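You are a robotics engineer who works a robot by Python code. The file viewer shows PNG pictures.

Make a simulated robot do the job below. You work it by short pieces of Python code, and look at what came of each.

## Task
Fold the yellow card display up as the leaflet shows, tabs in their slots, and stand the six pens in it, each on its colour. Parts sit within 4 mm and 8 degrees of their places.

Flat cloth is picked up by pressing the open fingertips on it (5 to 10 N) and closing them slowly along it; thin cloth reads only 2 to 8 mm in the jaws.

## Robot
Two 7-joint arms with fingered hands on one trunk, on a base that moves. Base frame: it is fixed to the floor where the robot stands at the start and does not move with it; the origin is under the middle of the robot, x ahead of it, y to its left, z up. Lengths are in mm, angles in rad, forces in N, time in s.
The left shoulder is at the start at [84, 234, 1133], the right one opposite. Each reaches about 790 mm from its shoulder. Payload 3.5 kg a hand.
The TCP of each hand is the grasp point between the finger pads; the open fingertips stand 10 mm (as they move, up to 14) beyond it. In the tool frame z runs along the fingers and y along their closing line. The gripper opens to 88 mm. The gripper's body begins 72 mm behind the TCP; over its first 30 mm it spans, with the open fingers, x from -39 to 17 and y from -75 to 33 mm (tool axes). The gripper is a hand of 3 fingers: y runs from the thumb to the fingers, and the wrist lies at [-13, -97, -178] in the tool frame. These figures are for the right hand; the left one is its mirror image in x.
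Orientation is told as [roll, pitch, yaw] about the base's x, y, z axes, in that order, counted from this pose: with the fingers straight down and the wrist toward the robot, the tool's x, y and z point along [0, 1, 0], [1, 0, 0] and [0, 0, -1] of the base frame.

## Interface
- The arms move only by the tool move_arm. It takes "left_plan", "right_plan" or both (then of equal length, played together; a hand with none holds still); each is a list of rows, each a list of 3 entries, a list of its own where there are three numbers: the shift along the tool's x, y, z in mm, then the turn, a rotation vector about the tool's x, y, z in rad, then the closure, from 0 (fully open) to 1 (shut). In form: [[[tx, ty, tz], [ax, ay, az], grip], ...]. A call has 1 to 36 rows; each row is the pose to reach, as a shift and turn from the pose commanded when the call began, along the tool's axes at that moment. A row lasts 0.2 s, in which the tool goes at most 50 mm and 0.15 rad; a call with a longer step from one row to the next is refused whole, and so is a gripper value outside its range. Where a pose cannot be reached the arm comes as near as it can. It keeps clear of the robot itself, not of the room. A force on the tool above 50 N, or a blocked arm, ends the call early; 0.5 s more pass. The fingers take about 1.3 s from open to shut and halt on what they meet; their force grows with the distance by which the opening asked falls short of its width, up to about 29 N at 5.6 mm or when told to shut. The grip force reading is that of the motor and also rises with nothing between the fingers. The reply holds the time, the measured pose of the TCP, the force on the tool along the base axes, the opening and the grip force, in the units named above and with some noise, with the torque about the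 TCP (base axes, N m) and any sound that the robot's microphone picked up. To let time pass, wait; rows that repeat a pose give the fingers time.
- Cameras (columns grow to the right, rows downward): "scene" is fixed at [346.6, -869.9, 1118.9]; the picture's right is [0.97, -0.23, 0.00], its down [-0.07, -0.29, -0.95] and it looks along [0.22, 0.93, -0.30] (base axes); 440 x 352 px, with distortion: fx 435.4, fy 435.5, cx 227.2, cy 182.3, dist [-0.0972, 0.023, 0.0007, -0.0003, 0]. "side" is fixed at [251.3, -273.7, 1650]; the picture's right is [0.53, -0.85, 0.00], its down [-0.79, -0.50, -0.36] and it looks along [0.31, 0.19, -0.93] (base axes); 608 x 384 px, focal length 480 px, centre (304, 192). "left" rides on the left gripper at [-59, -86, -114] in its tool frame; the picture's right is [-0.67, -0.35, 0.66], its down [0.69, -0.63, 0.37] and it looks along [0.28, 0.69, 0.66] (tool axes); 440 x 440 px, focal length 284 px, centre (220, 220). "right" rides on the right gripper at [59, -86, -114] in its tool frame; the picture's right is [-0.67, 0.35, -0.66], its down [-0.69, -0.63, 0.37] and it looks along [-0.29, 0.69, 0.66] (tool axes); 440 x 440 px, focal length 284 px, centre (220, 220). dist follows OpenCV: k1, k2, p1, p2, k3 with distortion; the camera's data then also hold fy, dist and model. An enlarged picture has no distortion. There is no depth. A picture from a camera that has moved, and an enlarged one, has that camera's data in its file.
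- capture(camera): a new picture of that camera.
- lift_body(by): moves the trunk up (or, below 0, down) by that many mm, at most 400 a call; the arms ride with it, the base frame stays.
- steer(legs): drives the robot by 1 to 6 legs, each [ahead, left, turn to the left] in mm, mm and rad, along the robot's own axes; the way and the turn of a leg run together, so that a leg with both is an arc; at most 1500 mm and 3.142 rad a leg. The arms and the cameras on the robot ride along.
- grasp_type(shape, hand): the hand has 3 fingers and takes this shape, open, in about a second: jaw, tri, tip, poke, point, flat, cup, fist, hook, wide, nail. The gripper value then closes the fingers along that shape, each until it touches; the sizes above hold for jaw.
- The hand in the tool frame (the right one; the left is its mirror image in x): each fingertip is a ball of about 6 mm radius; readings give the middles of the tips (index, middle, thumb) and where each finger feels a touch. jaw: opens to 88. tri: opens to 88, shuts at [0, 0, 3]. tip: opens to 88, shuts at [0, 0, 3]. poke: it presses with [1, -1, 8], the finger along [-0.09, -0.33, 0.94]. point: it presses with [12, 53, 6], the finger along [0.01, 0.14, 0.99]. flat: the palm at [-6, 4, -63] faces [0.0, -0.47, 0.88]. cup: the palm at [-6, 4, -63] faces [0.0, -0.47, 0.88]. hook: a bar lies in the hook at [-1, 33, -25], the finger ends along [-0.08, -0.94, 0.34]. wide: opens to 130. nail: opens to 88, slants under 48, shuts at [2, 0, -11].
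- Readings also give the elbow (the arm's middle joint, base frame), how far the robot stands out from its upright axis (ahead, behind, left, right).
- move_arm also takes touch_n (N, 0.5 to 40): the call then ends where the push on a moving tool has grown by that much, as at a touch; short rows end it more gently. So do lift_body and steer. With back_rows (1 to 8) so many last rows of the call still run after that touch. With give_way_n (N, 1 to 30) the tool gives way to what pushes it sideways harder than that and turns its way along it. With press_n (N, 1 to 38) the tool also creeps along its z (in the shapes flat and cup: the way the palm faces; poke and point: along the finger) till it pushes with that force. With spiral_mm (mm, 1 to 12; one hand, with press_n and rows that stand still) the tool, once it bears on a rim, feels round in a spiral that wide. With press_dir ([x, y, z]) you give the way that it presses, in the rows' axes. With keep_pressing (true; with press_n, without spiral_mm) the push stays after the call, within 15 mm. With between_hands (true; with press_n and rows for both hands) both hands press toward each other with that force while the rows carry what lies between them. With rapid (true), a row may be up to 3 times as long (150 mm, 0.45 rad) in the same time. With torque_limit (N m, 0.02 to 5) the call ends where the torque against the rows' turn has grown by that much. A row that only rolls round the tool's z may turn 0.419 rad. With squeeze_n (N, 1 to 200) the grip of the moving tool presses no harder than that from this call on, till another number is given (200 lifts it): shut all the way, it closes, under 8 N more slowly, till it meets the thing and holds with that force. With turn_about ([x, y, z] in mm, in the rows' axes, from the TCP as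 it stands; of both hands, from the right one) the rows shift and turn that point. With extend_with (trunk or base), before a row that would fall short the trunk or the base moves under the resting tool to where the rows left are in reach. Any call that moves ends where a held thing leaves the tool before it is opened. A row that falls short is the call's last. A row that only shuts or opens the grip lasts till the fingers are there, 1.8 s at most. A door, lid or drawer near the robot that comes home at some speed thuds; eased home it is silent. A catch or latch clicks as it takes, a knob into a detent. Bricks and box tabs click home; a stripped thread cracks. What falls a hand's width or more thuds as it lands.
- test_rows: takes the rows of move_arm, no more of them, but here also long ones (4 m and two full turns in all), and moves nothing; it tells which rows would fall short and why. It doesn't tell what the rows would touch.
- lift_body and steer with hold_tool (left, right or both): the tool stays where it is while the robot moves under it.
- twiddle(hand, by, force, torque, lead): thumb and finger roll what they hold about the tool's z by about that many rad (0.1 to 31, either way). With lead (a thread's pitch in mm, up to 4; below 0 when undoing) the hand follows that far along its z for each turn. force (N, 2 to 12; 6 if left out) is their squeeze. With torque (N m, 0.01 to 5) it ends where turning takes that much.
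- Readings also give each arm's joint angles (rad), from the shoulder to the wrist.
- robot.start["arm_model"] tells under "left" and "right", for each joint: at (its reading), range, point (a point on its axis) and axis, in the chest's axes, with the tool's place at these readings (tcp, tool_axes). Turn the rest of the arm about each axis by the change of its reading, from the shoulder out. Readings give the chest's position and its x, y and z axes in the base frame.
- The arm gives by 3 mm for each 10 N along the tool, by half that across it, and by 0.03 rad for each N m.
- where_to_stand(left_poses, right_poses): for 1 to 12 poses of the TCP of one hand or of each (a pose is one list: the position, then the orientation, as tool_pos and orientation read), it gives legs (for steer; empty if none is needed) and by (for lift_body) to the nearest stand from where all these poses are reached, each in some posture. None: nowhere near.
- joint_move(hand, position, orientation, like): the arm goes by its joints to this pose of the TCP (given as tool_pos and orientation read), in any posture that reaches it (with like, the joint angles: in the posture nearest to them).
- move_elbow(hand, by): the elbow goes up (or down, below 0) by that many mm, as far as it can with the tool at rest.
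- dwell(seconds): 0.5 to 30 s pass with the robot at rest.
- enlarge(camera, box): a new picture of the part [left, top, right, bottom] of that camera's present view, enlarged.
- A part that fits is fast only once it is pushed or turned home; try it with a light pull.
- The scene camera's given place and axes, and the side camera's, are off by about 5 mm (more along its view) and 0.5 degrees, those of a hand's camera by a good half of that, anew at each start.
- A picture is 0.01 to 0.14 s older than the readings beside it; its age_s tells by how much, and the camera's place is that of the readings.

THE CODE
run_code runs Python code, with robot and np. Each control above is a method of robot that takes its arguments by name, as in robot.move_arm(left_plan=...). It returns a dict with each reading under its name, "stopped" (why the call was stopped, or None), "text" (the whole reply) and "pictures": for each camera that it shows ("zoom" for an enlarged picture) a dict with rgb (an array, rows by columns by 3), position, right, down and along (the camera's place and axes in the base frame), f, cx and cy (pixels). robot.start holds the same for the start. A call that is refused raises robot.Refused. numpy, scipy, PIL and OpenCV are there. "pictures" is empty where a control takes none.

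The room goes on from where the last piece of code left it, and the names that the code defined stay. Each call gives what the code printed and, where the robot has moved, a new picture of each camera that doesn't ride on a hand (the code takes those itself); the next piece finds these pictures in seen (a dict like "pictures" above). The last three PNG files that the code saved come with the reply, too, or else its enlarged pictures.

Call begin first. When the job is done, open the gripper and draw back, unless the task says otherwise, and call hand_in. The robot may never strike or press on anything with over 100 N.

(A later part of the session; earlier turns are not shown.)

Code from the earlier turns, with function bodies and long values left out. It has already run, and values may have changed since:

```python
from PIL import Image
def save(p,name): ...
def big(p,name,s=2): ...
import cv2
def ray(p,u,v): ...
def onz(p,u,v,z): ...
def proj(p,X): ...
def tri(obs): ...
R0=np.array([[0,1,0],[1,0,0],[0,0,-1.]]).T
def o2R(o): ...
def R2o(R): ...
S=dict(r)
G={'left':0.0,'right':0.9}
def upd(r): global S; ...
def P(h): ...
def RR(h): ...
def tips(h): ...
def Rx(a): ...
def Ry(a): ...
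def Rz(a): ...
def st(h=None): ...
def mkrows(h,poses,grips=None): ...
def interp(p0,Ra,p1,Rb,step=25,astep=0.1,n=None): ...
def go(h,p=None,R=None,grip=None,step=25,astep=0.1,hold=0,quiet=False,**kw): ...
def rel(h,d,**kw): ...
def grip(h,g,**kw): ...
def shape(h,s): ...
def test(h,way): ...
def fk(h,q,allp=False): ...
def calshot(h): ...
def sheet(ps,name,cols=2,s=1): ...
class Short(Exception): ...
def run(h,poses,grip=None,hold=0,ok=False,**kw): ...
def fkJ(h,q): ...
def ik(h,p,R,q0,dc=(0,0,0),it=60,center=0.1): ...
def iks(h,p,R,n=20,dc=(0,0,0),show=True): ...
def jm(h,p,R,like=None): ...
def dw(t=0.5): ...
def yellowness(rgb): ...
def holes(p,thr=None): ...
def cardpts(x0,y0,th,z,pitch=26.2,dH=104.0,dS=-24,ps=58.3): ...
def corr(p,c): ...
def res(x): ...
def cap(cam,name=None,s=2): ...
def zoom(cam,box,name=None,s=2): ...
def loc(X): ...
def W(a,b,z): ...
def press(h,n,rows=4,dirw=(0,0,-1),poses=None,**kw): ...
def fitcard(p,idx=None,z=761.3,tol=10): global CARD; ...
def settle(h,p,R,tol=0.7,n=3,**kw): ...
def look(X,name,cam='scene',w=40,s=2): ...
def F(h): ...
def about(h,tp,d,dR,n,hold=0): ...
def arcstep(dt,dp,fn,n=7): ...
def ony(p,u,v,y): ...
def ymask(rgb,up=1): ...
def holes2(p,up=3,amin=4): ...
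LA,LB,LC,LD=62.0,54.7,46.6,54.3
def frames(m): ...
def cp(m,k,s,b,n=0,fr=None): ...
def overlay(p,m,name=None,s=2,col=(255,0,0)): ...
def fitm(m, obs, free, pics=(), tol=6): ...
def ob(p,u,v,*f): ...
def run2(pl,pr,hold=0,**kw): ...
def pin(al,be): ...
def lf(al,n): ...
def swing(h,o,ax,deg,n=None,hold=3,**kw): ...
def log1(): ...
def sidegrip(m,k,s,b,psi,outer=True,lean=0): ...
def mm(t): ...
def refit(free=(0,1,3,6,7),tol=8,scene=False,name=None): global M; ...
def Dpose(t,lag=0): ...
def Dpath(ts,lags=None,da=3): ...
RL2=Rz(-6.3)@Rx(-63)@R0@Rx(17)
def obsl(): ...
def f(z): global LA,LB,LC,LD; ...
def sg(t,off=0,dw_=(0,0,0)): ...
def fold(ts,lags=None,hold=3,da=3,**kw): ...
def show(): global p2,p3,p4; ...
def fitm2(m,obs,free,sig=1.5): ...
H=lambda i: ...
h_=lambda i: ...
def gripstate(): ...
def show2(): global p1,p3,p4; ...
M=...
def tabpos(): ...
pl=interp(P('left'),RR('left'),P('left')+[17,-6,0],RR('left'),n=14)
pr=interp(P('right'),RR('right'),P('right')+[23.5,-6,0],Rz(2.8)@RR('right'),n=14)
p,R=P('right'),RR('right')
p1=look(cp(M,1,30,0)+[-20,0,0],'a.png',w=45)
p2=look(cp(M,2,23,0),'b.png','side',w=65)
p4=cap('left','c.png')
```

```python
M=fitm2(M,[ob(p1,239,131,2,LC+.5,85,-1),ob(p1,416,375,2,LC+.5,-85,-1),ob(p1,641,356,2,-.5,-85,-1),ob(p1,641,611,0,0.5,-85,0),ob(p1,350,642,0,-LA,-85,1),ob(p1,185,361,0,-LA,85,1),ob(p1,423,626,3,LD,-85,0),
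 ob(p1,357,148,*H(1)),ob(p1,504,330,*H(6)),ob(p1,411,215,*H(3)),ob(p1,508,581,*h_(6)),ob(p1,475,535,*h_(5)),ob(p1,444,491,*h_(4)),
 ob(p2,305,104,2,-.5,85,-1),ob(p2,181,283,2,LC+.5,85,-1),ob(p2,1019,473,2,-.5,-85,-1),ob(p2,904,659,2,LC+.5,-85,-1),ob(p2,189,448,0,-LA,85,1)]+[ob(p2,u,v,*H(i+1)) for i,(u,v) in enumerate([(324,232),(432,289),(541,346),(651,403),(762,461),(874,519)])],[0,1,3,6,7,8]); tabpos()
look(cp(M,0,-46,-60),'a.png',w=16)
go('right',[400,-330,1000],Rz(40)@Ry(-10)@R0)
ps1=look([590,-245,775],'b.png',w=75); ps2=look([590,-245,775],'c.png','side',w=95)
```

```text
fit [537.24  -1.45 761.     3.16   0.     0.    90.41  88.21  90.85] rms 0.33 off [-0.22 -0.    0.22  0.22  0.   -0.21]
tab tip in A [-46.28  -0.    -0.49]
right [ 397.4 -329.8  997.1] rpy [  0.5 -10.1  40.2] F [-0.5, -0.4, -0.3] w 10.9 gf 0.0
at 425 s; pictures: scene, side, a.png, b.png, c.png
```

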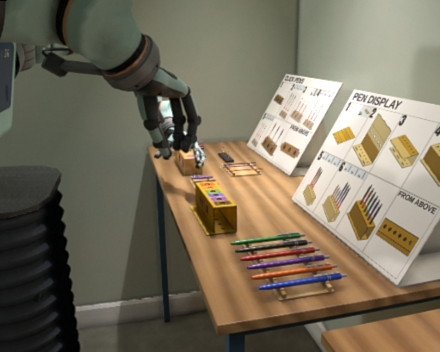

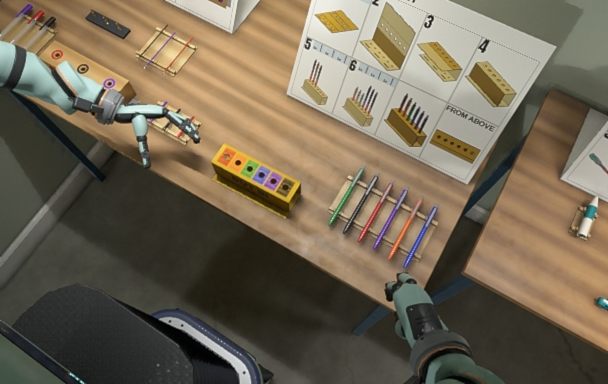

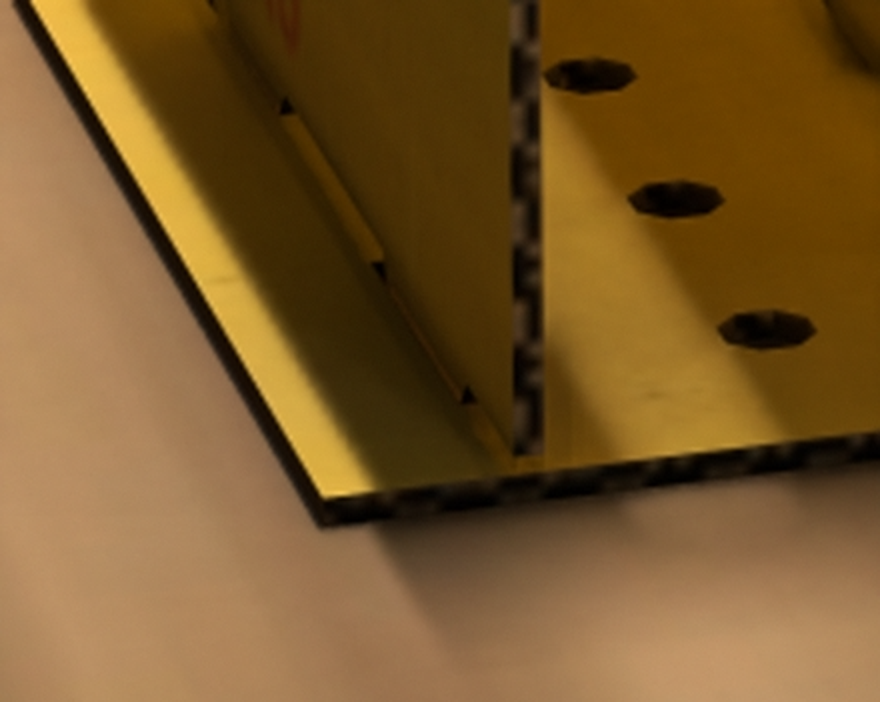

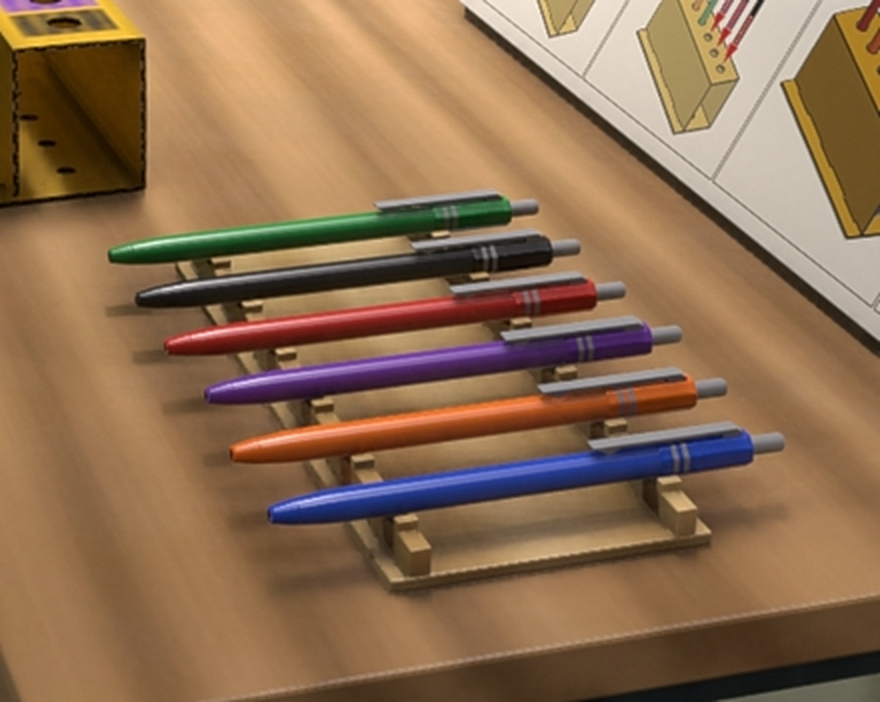

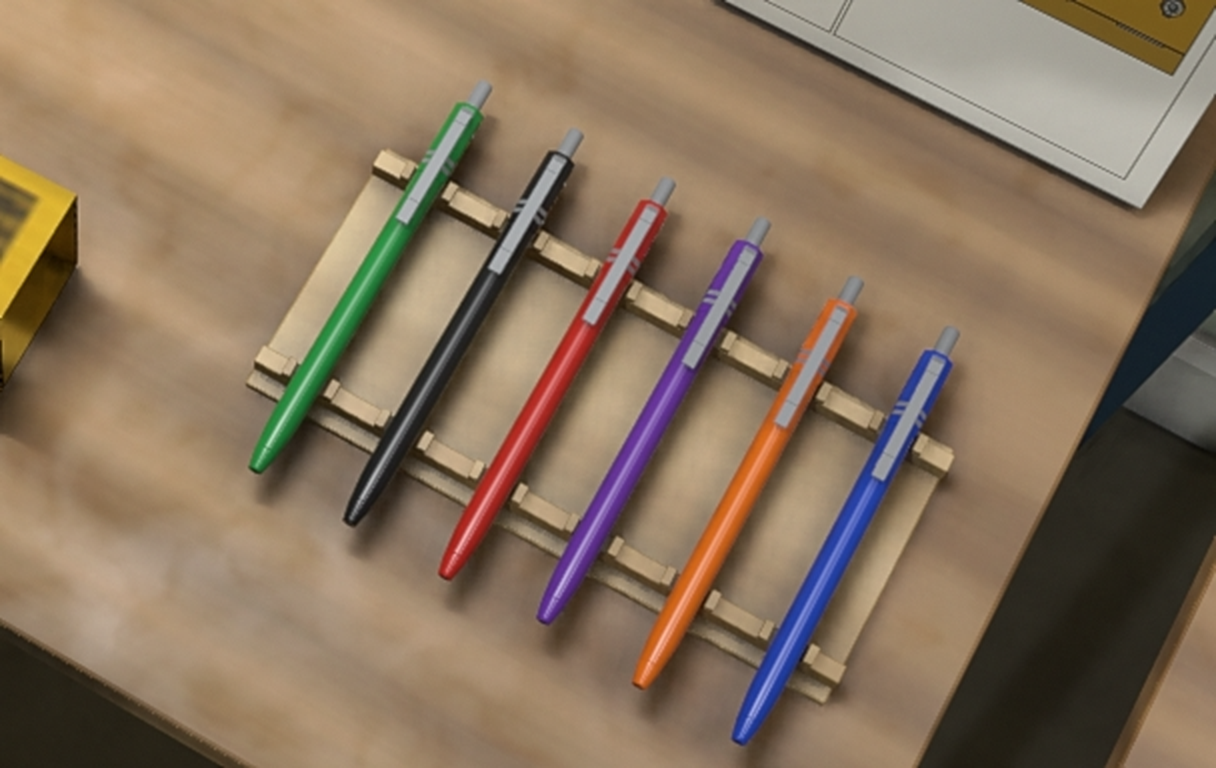

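```python
PX={'green':((111,255),(538,207),(256,469),(485,85)),'black':((138,299),(580,246),(350,521),(576,132)),'red':((167,346),(626,289),(446,575),(668,181)),
'purple':((207,395),(681,333),(544,620),(763,220)),'orange':((232,453),(726,386),(640,684),(855,280)),'blue':((270,514),(783,441),(740,740),(952,329))}
PEN={}
for k,(a,b,c,d) in PX.items():
    t,e1=tri([(ps1,a[0]/2,a[1]/2),(ps2,c[0]/2,c[1]/2)]); e,e2=tri([(ps1,b[0]/2,b[1]/2),(ps2,d[0]/2,d[1]/2)]); PEN[k]=(t,e)
    print(k,t,e,e1,e2,'L %.1f yaw %.1f'%(np.linalg.norm(e-t),np.degrees(np.arctan2(e[1]-t[1],e[0]-t[0]))))
print('rail front',tri([(ps1,414/2,548/2),(ps2,836/2,672/2)]),'rail back',tri([(ps1,683/2,508/2),(ps2,944/2,461/2)]))
print('clip low',onz(ps2,879/2,477/2,783),'clip top',onz(ps2,938/2,358/2,783))
print('dia',np.linalg.norm(onz(ps2,806/2,582/2,776)-onz(ps2,829/2,595/2,776)))
```

```text
green [ 510.26 -169.42  776.97] [ 656.45 -164.93  776.02] [0.1, 0.1] [0.4, 0.4] L 146.3 yaw 1.8
black [ 511.29 -201.14  776.79] [ 657.48 -196.74  776.29] [0.2, 0.2] [0.4, 0.4] L 146.3 yaw 1.7
red [ 512.06 -233.28  776.99] [ 658.47 -228.75  776.23] [0.2, 0.2] [0.6, 0.6] L 146.5 yaw 1.8
purple [ 515.65 -264.17  776.79] [ 662.3  -259.51  776.21] [0.2, 0.2] [0.3, 0.3] L 146.7 yaw 1.8
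orange [ 513.69 -296.92  776.9 ] [ 660.06 -292.44  776.11] [0.4, 0.4] [0.5, 0.5] L 146.4 yaw 1.8
blue [ 514.61 -329.05  776.95] [ 661.21 -324.44  776.15] [0.4, 0.4] [0.2, 0.2] L 146.7 yaw 1.8
rail front (array([ 548.96, -343.66,  770.92]), [0.6, 0.6]) rail back (array([ 624.26, -341.48,  770.67]), [0.2, 0.2])
clip low [ 604.54 -326.58  783.  ] clip top [ 647.25 -324.58  783.  ]
dia 7.50905140317129
at 425 s; pictures: none, as the robot has not moved
```

```python
go('left',[440,175,960],RL2)
go('right',[480,-260,1020],Rz(70)@R0)
upd(robot.lift_body(by=-80)); st(); print(S['chest position'],S['chest axes'],S['right_joint angles'],S['left_joint angles'],S['left_elbow'],S['right_elbow'])
LAM=10; GS=88
def penframe(k):
    t,e=PEN[k]; t=t.copy(); t[2]=776.5; u=Rz(1.8)@np.array([1.,0,0]); return t,u
def pickpose(k):
    t,u=penframe(k); R=Rz(1.8)@Rx(LAM)@Rz(90)@R0
    return t+u*GS-R@np.array([0,0,2.0]),R
def hole(i): return cp(M,2,LC/2,(3.5-i)*26),cp(M,0,-LC/2,(3.5-i)*26)
def inspose(i,ztip):
    R=Rz(M[3])@Ry(-90)@Rx(LAM)@Rz(90)@R0; a,b=hole(i); c=(a+b)/2; c[2]=ztip+GS
    return c-R@np.array([0,0,2.0]),R
for k,i in (('red',1),('blue',4),('black',6)):
    p,R=pickpose(k); p2_,R2=inspose(i,835)
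    test('right',[(p+[0,0,80],R),(p,R),(p+[0,0,100],R),([560,-170,950],Rz(0)@Ry(-45)@R),(p2_,R2),inspose(i,760)])
```

```text
left [437.1 175.1 962.2] rpy [-64.    7.8 -21.4] F [-0.1, 0.2, 0.0] w 88.0 gf 0.1
right [ 482.3 -260.8 1020. ] rpy [ 0.1  0.2 69.7] F [-1.0, 0.2, 0.6] w 10.9 gf 0.1
left [437.6 175.9 883.7] rpy [-64.1   7.6 -21.4] F [0.0, -0.4, -1.0] w 88.0 gf 0.0
right [ 478.8 -262.3  942.6] rpy [-0.2  0.3 69.7] F [0.5, -0.8, 0.7] w 10.9 gf 0.0
[59.8, -0.3, 1032.1] [[0.9563, 0.0, -0.2924], [0.0, 1.0, 0.0], [0.2924, 0.0, 0.9563]] [1.459, 1.717, -0.967, 1.995, 2.532, -1.253, -0.274] [1.765, 1.726, -1.866, 2.157, -0.108, 0.545, 2.541] [216.7, 514.9, 1104.8] [215.3, -514.8, 1102.0]
every row is in reach
right fingertips at the last pose, as now bent (base frame): [[512.0, 75.0, 840.0], [512.0, 74.0, 855.0], [518.0, 50.0, 846.0]]
every row is in reach
right fingertips at the last pose, as now bent (base frame): [[517.0, -3.0, 840.0], [517.0, -3.0, 855.0], [522.0, -28.0, 846.0]]
every row is in reach
right fingertips at the last pose, as now bent (base frame): [[520.0, -55.0, 840.0], [520.0, -55.0, 855.0], [525.0, -80.0, 846.0]]
at 430 s; pictures: scene, side
```

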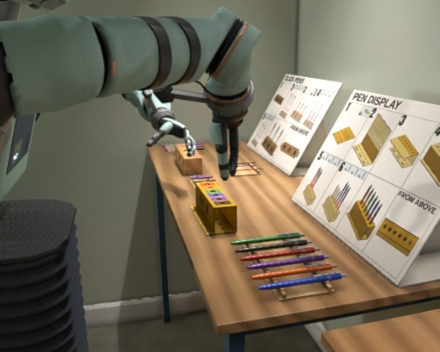

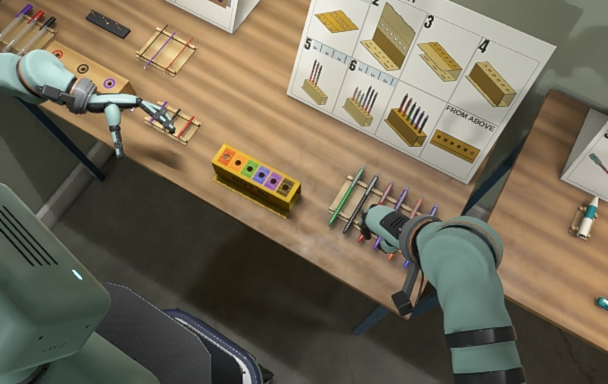

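```python
GS=86
def hover(k):
    grip('right',0.775)
    p,R=pickpose(k); z=R[:,2]
    go('right',p-z*70,R,quiet=True); settle('right',p-z*22,R,step=10); print(S['right_fingertips'])
def mark(p,segs,name,s=2):
    im=np.ascontiguousarray(cv2.resize(np.asarray(p['rgb']).astype(np.uint8),None,fx=s,fy=s,interpolation=cv2.INTER_CUBIC))
    for sg_ in segs: cv2.polylines(im,[(proj(p,np.array(sg_))*s*8-4).astype(np.int32)],False,(255,255,255),1,cv2.LINE_AA,3)
    Image.fromarray(im).save(name)
hover('red')
t,u=penframe('red'); pr_=cap('right'); mark(pr_,[[t,t+u*146]],'a.png'); look(t+u*86+[0,0,10],'b.png',w=40)
```

```text
right [ 480.9 -261.2  940.1] rpy [-0.2  0.3 69.7] F [0.26, -0.3, 0.33] w 17.7 gf 0.0
right [ 598.6 -234.8  800. ] rpy [  0.1 -10.2  91.7] F [-0.2, -0.36, -0.24] w 17.9 gf 0.0
[[6.0, 15.8, 2.5], [-9.3, 15.9, 2.6], [-0.5, -17.6, 3.5]]
at 436 s; pictures: scene, side, a.png, b.png
```

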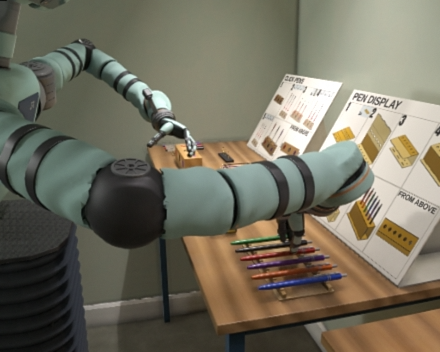

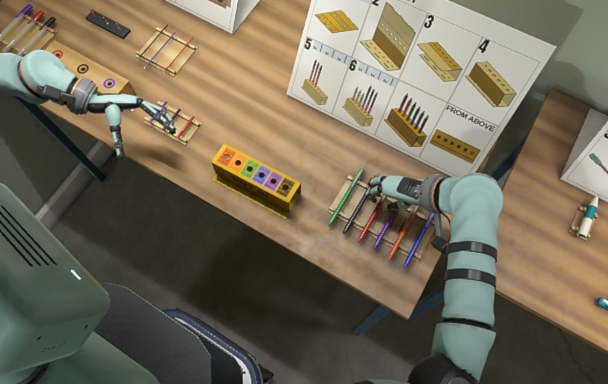

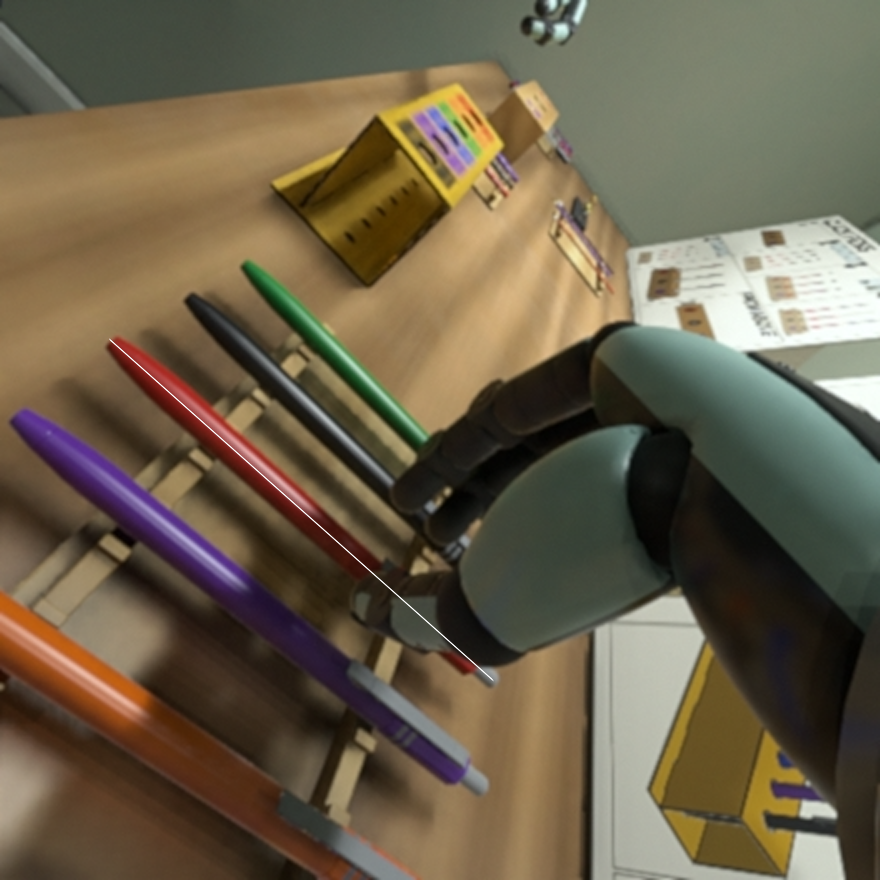

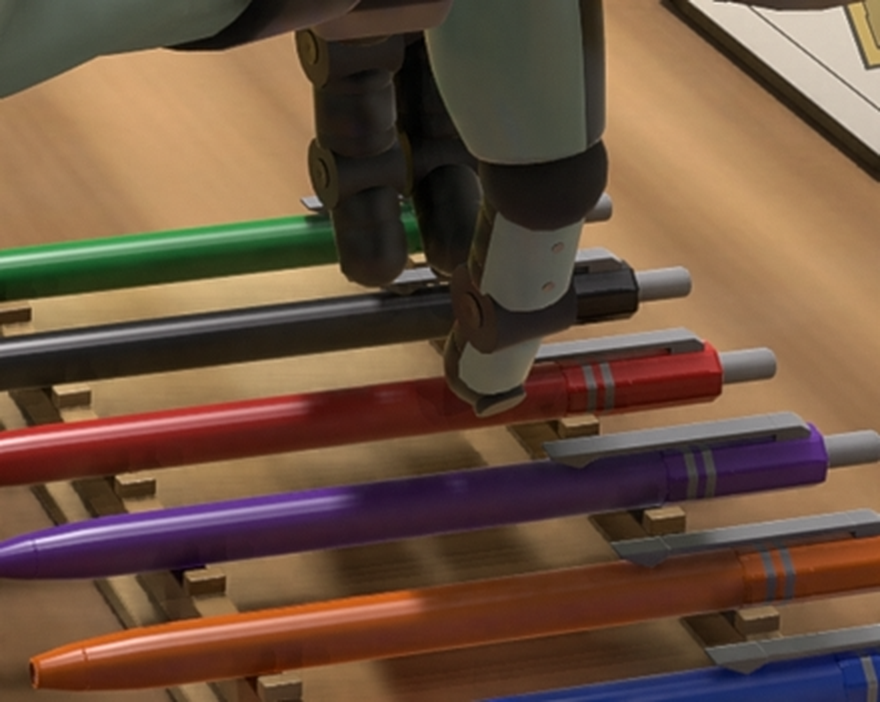

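```python
def take(k):
    p,R=pickpose(k); z=R[:,2]
    grip('right',0.81)
    r=go('right',p-z*6,R,step=4,touch_n=2.5,quiet=True)
    if r['stopped']: st('right'); raise Short('touch')
    settle('right',p,R,step=3,tol=0.8,n=2)
    grip('right',1.0,squeeze_n=7); dw(); st('right'); print(S['right_fingertips'])
    if not 5<S['right_grip_width']<12: raise Short('no pen')
    rel('right',[0,0,10],step=3,quiet=True); grip('right',1.0,squeeze_n=12); rel('right',[0,0,40],step=10)
take('red')
pr_=cap('right','a.png'); look(P('right'),'b.png',w=70)
```

```text
right [ 598.6 -234.8  800. ] rpy [  0.1 -10.2  91.7] F [0.44, 0.08, 0.01] w 15.4 gf 0.1
right [ 597.1 -231.3  778.3] rpy [ 0.2 -9.7 91.8] F [0.32, -0.17, 0.27] w 15.4 gf 0.2
right [ 597.1 -231.3  778.3] rpy [ 0.2 -9.7 91.8] F [0.07, -0.24, 0.03] w 0.2 gf 7.9
right [ 597.1 -231.3  778.3] rpy [ 0.2 -9.7 91.8] F [-0.02, -0.14, 0.28] w 0.5 gf 7.6
[[4.8, 4.4, 3.1], [-10.1, 5.2, 1.5], [-0.3, -3.0, 0.5]]
Traceback (most recent call last):
  File "code85", line 11, in <module>
    take('red')
    ~~~~^^^^^^^
  File "code85", line 9, in take
    if not 5<S['right_grip_width']<12: raise Short('no pen')
                                       ^^^^^^^^^^^^^^^^^^^^^
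Short: no pen
at 443 s; pictures: scene, side
```

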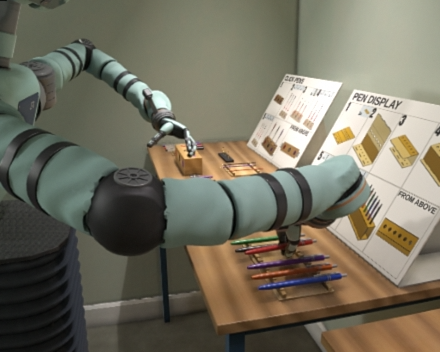

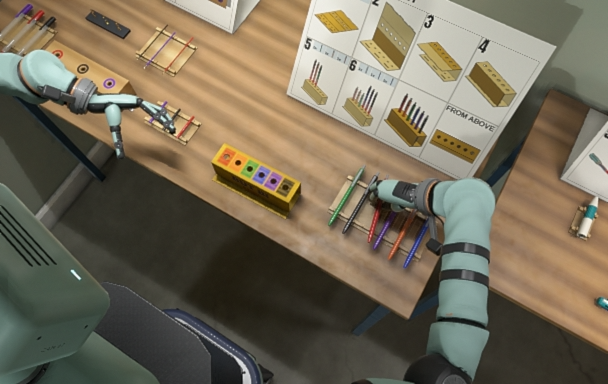

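```python
print(S['last']['text'][-900:])
pr_=cap('right','a.png'); q1=look([590,-245,780],'b.png',w=55); q2=look([590,-245,775],'c.png','side',w=75)
```

```text
orce: 0.0
left_shape: jaw
left_fingertips: [[-5.1, 50.3, 2.2], [9.1, 49.4, 2.6], [0.3, -50.7, 0.8]]
left_joint angles: [1.761, 1.721, -1.866, 2.154, -0.103, 0.545, 2.536]
left_elbow: [215.9, 512.1, 1104.7]
right_tool_pos: [597.1, -231.3, 778.3]
right_orientation: [0.004, -0.17, 1.603]
right_contact_force: [-0.1, -0.3, 1.1]
right_mean force: [-0.02, -0.14, 0.28]
right_wrist_torque: [-0.01, 0.01, -0.02]
right_grip_width: 0.5
right_grasp_force: 7.6
right_shape: jaw
right_fingertips: [[4.8, 4.4, 3.1], [-10.1, 5.2, 1.5], [-0.3, -3.0, 0.5]]
right_joint angles: [1.213, 1.035, -0.826, 1.208, 2.56, -1.559, -0.897]
right_elbow: [333.1, -430.2, 954.2]
trunk travel left (down, up): [-120.0, 334.0]
robot x, y, heading: [-1.2, -1.7, 0.002]
stands out: [674.0, 238.0, 588.0, 503.0]
chest position: [61.5, 0.2, 1032.0]
chest axes: [[0.9561, -0.0001, -0.2932], [0.0, 1.0, -0.0002], [0.2932, 0.0002, 0.9561]]
at 443 s; pictures: a.png, b.png, c.png
```

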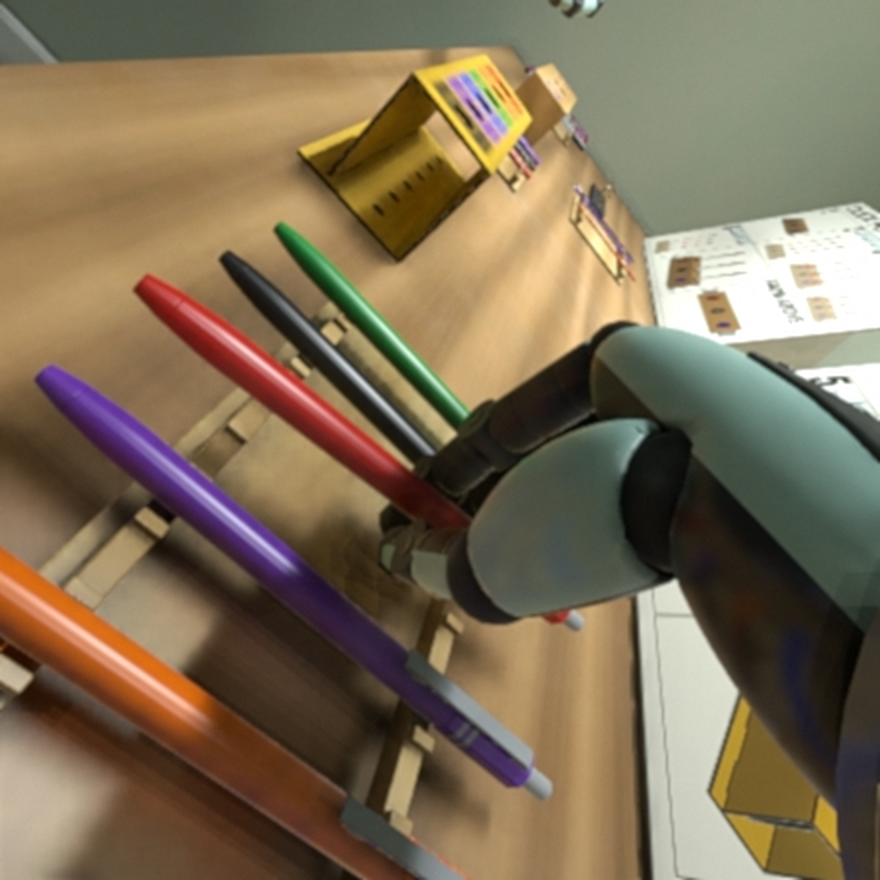

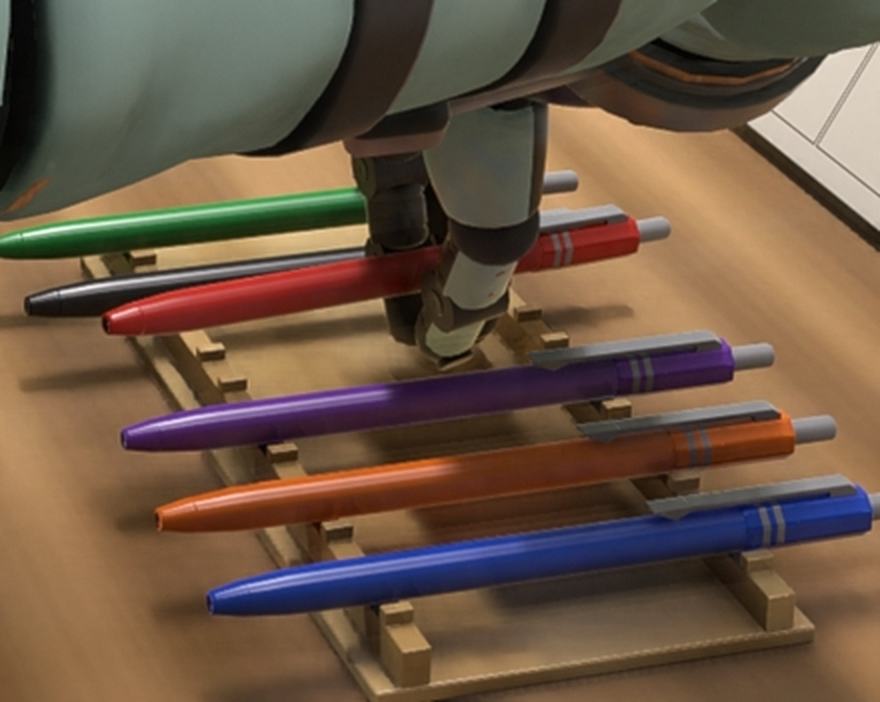

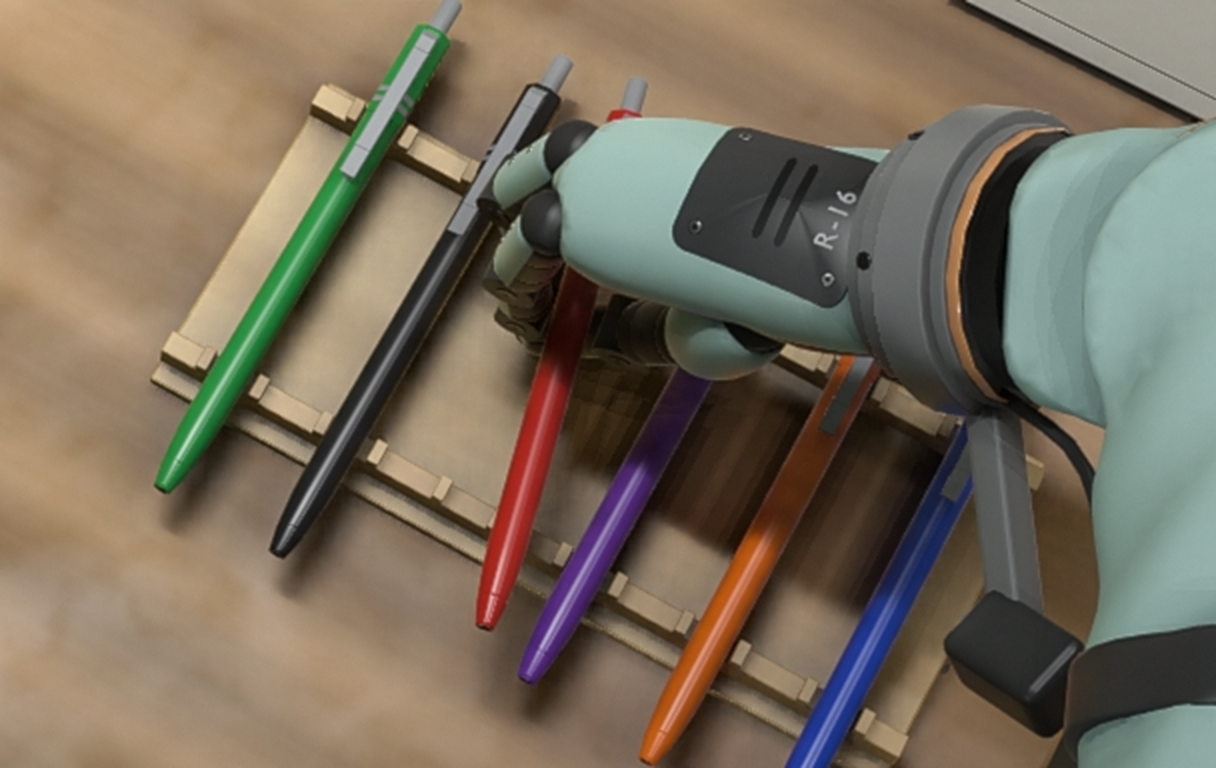

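```python
def circ(p,X,r):
    return [X+r*(np.cos(a)*p['right']+np.sin(a)*p['down']) for a in np.linspace(0,2*np.pi,25)]
q3=look(P('right')+[0,0,5],None,w=20); mark(q3,[circ(q3,t_,6) for t_ in tips('right')],'a.png')
q4=look(P('right'),None,'right',w=50); mark(q4,[circ(q4,t_,6) for t_ in tips('right')],'b.png')
t1,e1=tri([(q1,105/2,323/2),(q2,485/2,626/2)]); t2,e2=tri([(q1,670/2,228/2),(q2,636/2,80/2)]); print(t1,e1,t2,e2,np.degrees(np.arctan2(t2[1]-t1[1],t2[0]-t1[0])))
print(RR('right').T@(t1-P('right')),RR('right').T@(t2-P('right')))
q5=look(P('right'),None,'left',w=37); mark(q5,[circ(q5,t_,6) for t_ in tips('right')],'c.png')
```

```text
[ 515.18 -250.4   796.44] [0.2, 0.2] [ 657.88 -214.    785.7 ] [0.5, 0.5] 14.310332879715235
[ 82.58 -13.15 -20.33] [-61.28  16.37  -4.94]
at 443 s; pictures: a.png, b.png, c.png
```

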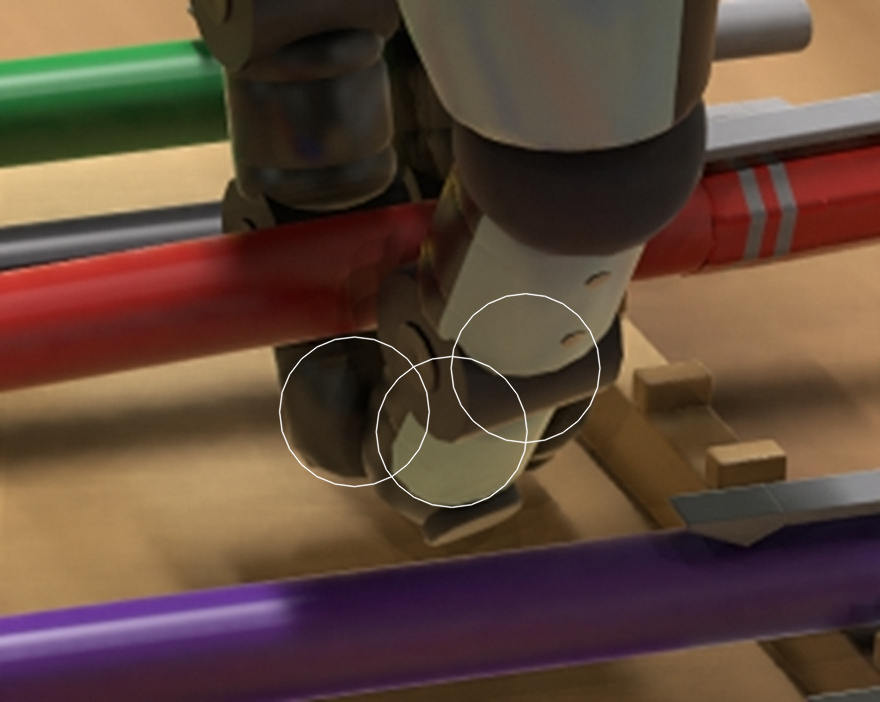

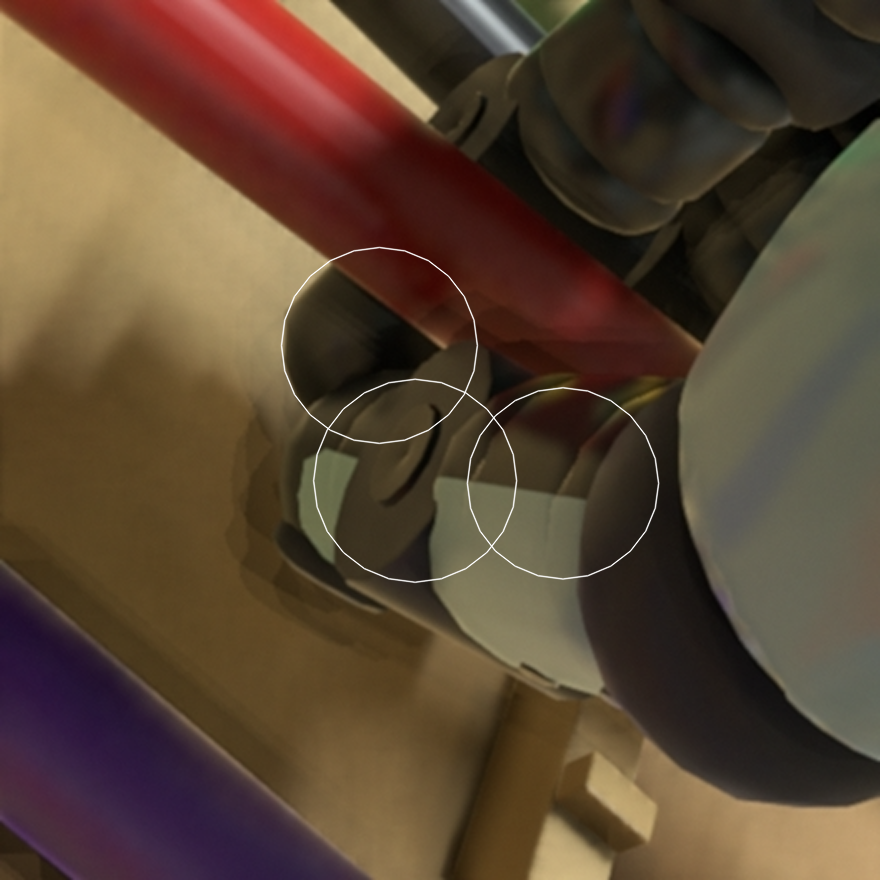

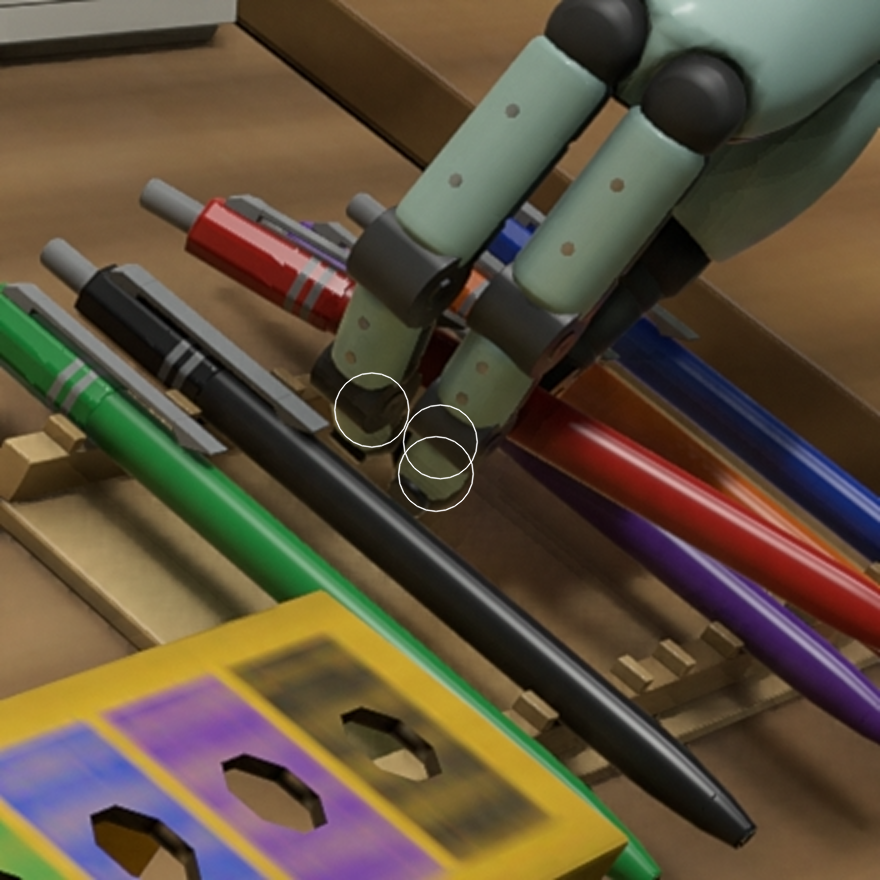

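```python
Rn=Rz(-12.3)@RR('right')
go('right',[597.1,-231.3,778.3],Rn,astep=0.02,hold=2)
go('right',[597.1,-231.0,774.8],Rn,step=1,hold=2)
q1=look([590,-245,780],'b.png',w=55); q2=look([590,-245,775],None,'side',w=75); t,u=penframe('red'); mark(q2,[[t+[0,0,15],t+u*146+[0,0,5]]],'c.png')
```

```text
right [ 599.8 -232.1  778.5] rpy [-0.2 -9.5 79.9] F [-0.23, -0.03, 0.44] w 0.5 gf 6.8
right [ 597.1 -230.1  773.9] rpy [ 0.3 -9.8 79.6] F [0.59, 0.11, 0.39] w 0.5 gf 6.8
at 447 s; pictures: scene, side, b.png, c.png
```

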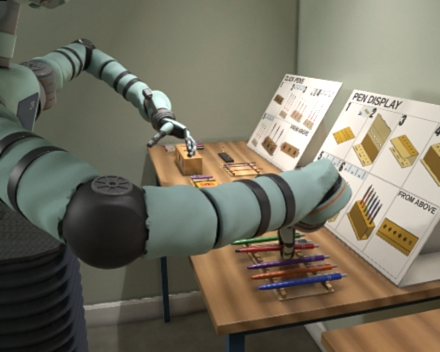

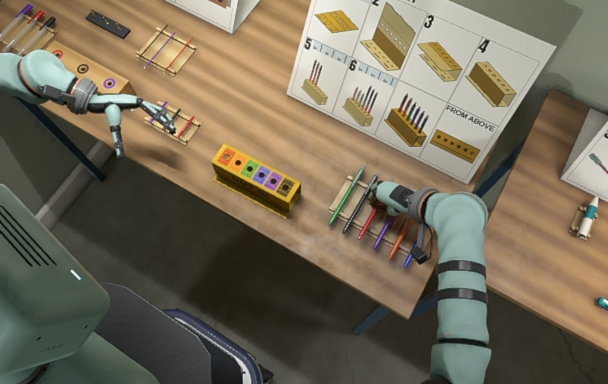

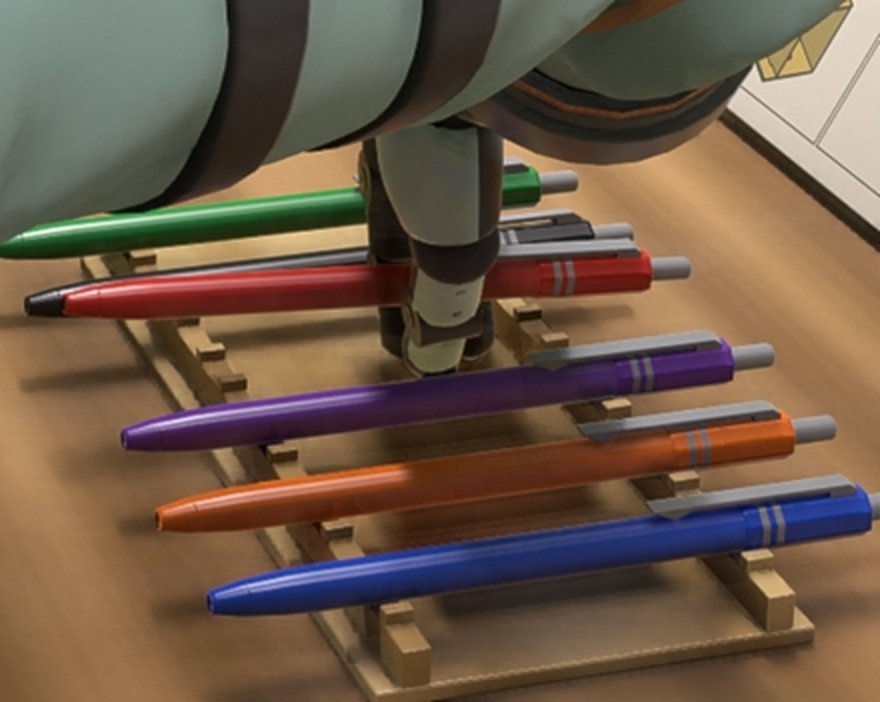

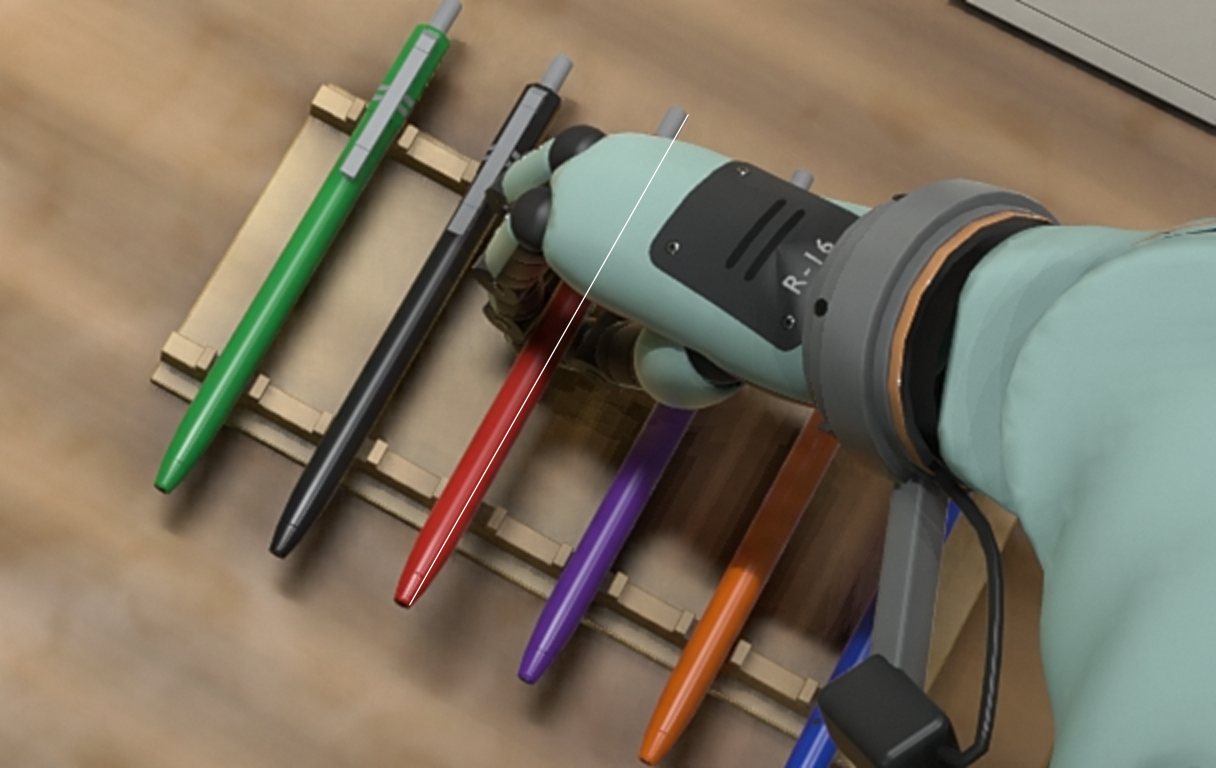

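```python
rel('right',[0,-2.6,0],step=0.7,hold=2)
def ramp(h,g1,n=12,**kw):
    g0=G[h]; G[h]=g1
    r=upd(robot.move_arm(**{h+'_plan':[[[0,0,0],[0,0,0],float(g0+(g1-g0)*(i+1)/n)] for i in range(n)]},**kw)); st(h); return r
ramp('right',0.83,16)
q1=look([590,-245,780],'b.png',w=55); q2=look([590,-245,775],None,'side',w=75); mark(q2,[[t,t+u*146]],'c.png')
```

```text
right [ 594.  -232.6  773.5] rpy [ 0.3 -9.8 79.6] F [0.44, -0.06, -0.25] w 0.4 gf 7.1
right [ 595.3 -232.2  776.7] rpy [ 0.3 -9.8 79.6] F [0.26, 1.01, 2.7] w 16.5 gf 0.1
   ! ['right_touch: [-, -, [3.1, -17.5, 10.0]]']
at 452 s; pictures: scene, side, b.png, c.png
```

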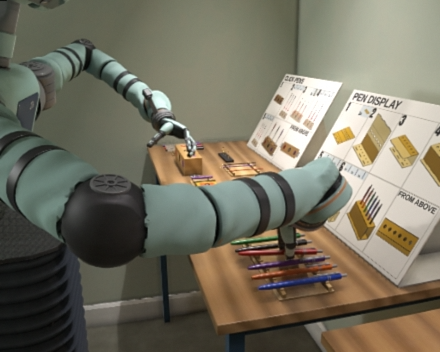

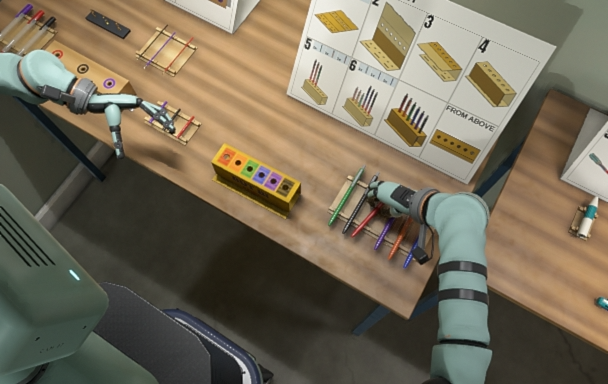

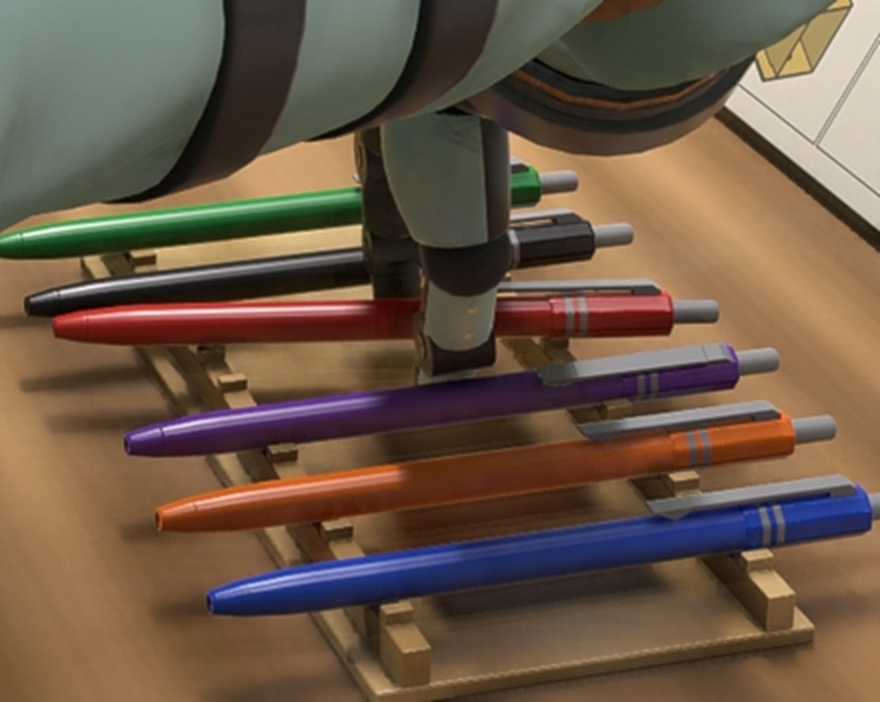

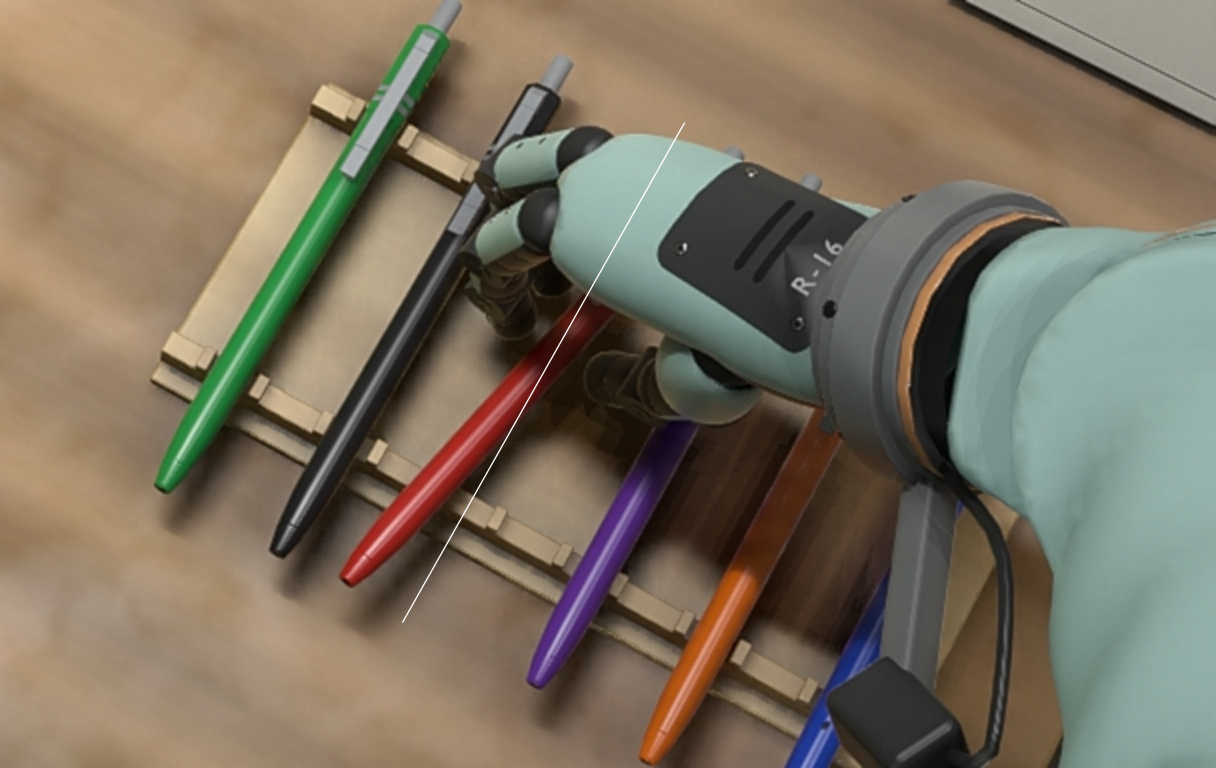

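```python
rel('right',[0,0.5,8],step=1.5,hold=1); rel('right',[0,-3,30],step=6); go('right',[500,-330,930],Rz(60)@R0)
ps1=look([590,-245,775],'b.png',w=75); ps2=look([590,-245,775],'c.png','side',w=95)
```

```text
right [ 596.3 -234.3  780.9] rpy [ 0.3 -9.8 79.6] F [-0.9, -0.1, -0.9] w 14.1 gf 0.0
right [ 595.2 -236.6  812.3] rpy [ 0.3 -9.8 79.6] F [0.5, -0.4, 0.3] w 14.9 gf 0.2
right [ 497.9 -330.3  929.1] rpy [-0.1 -0.4 59.9] F [0.1, 0.7, 0.8] w 14.9 gf 0.0
at 457 s; pictures: scene, side, b.png, c.png
```

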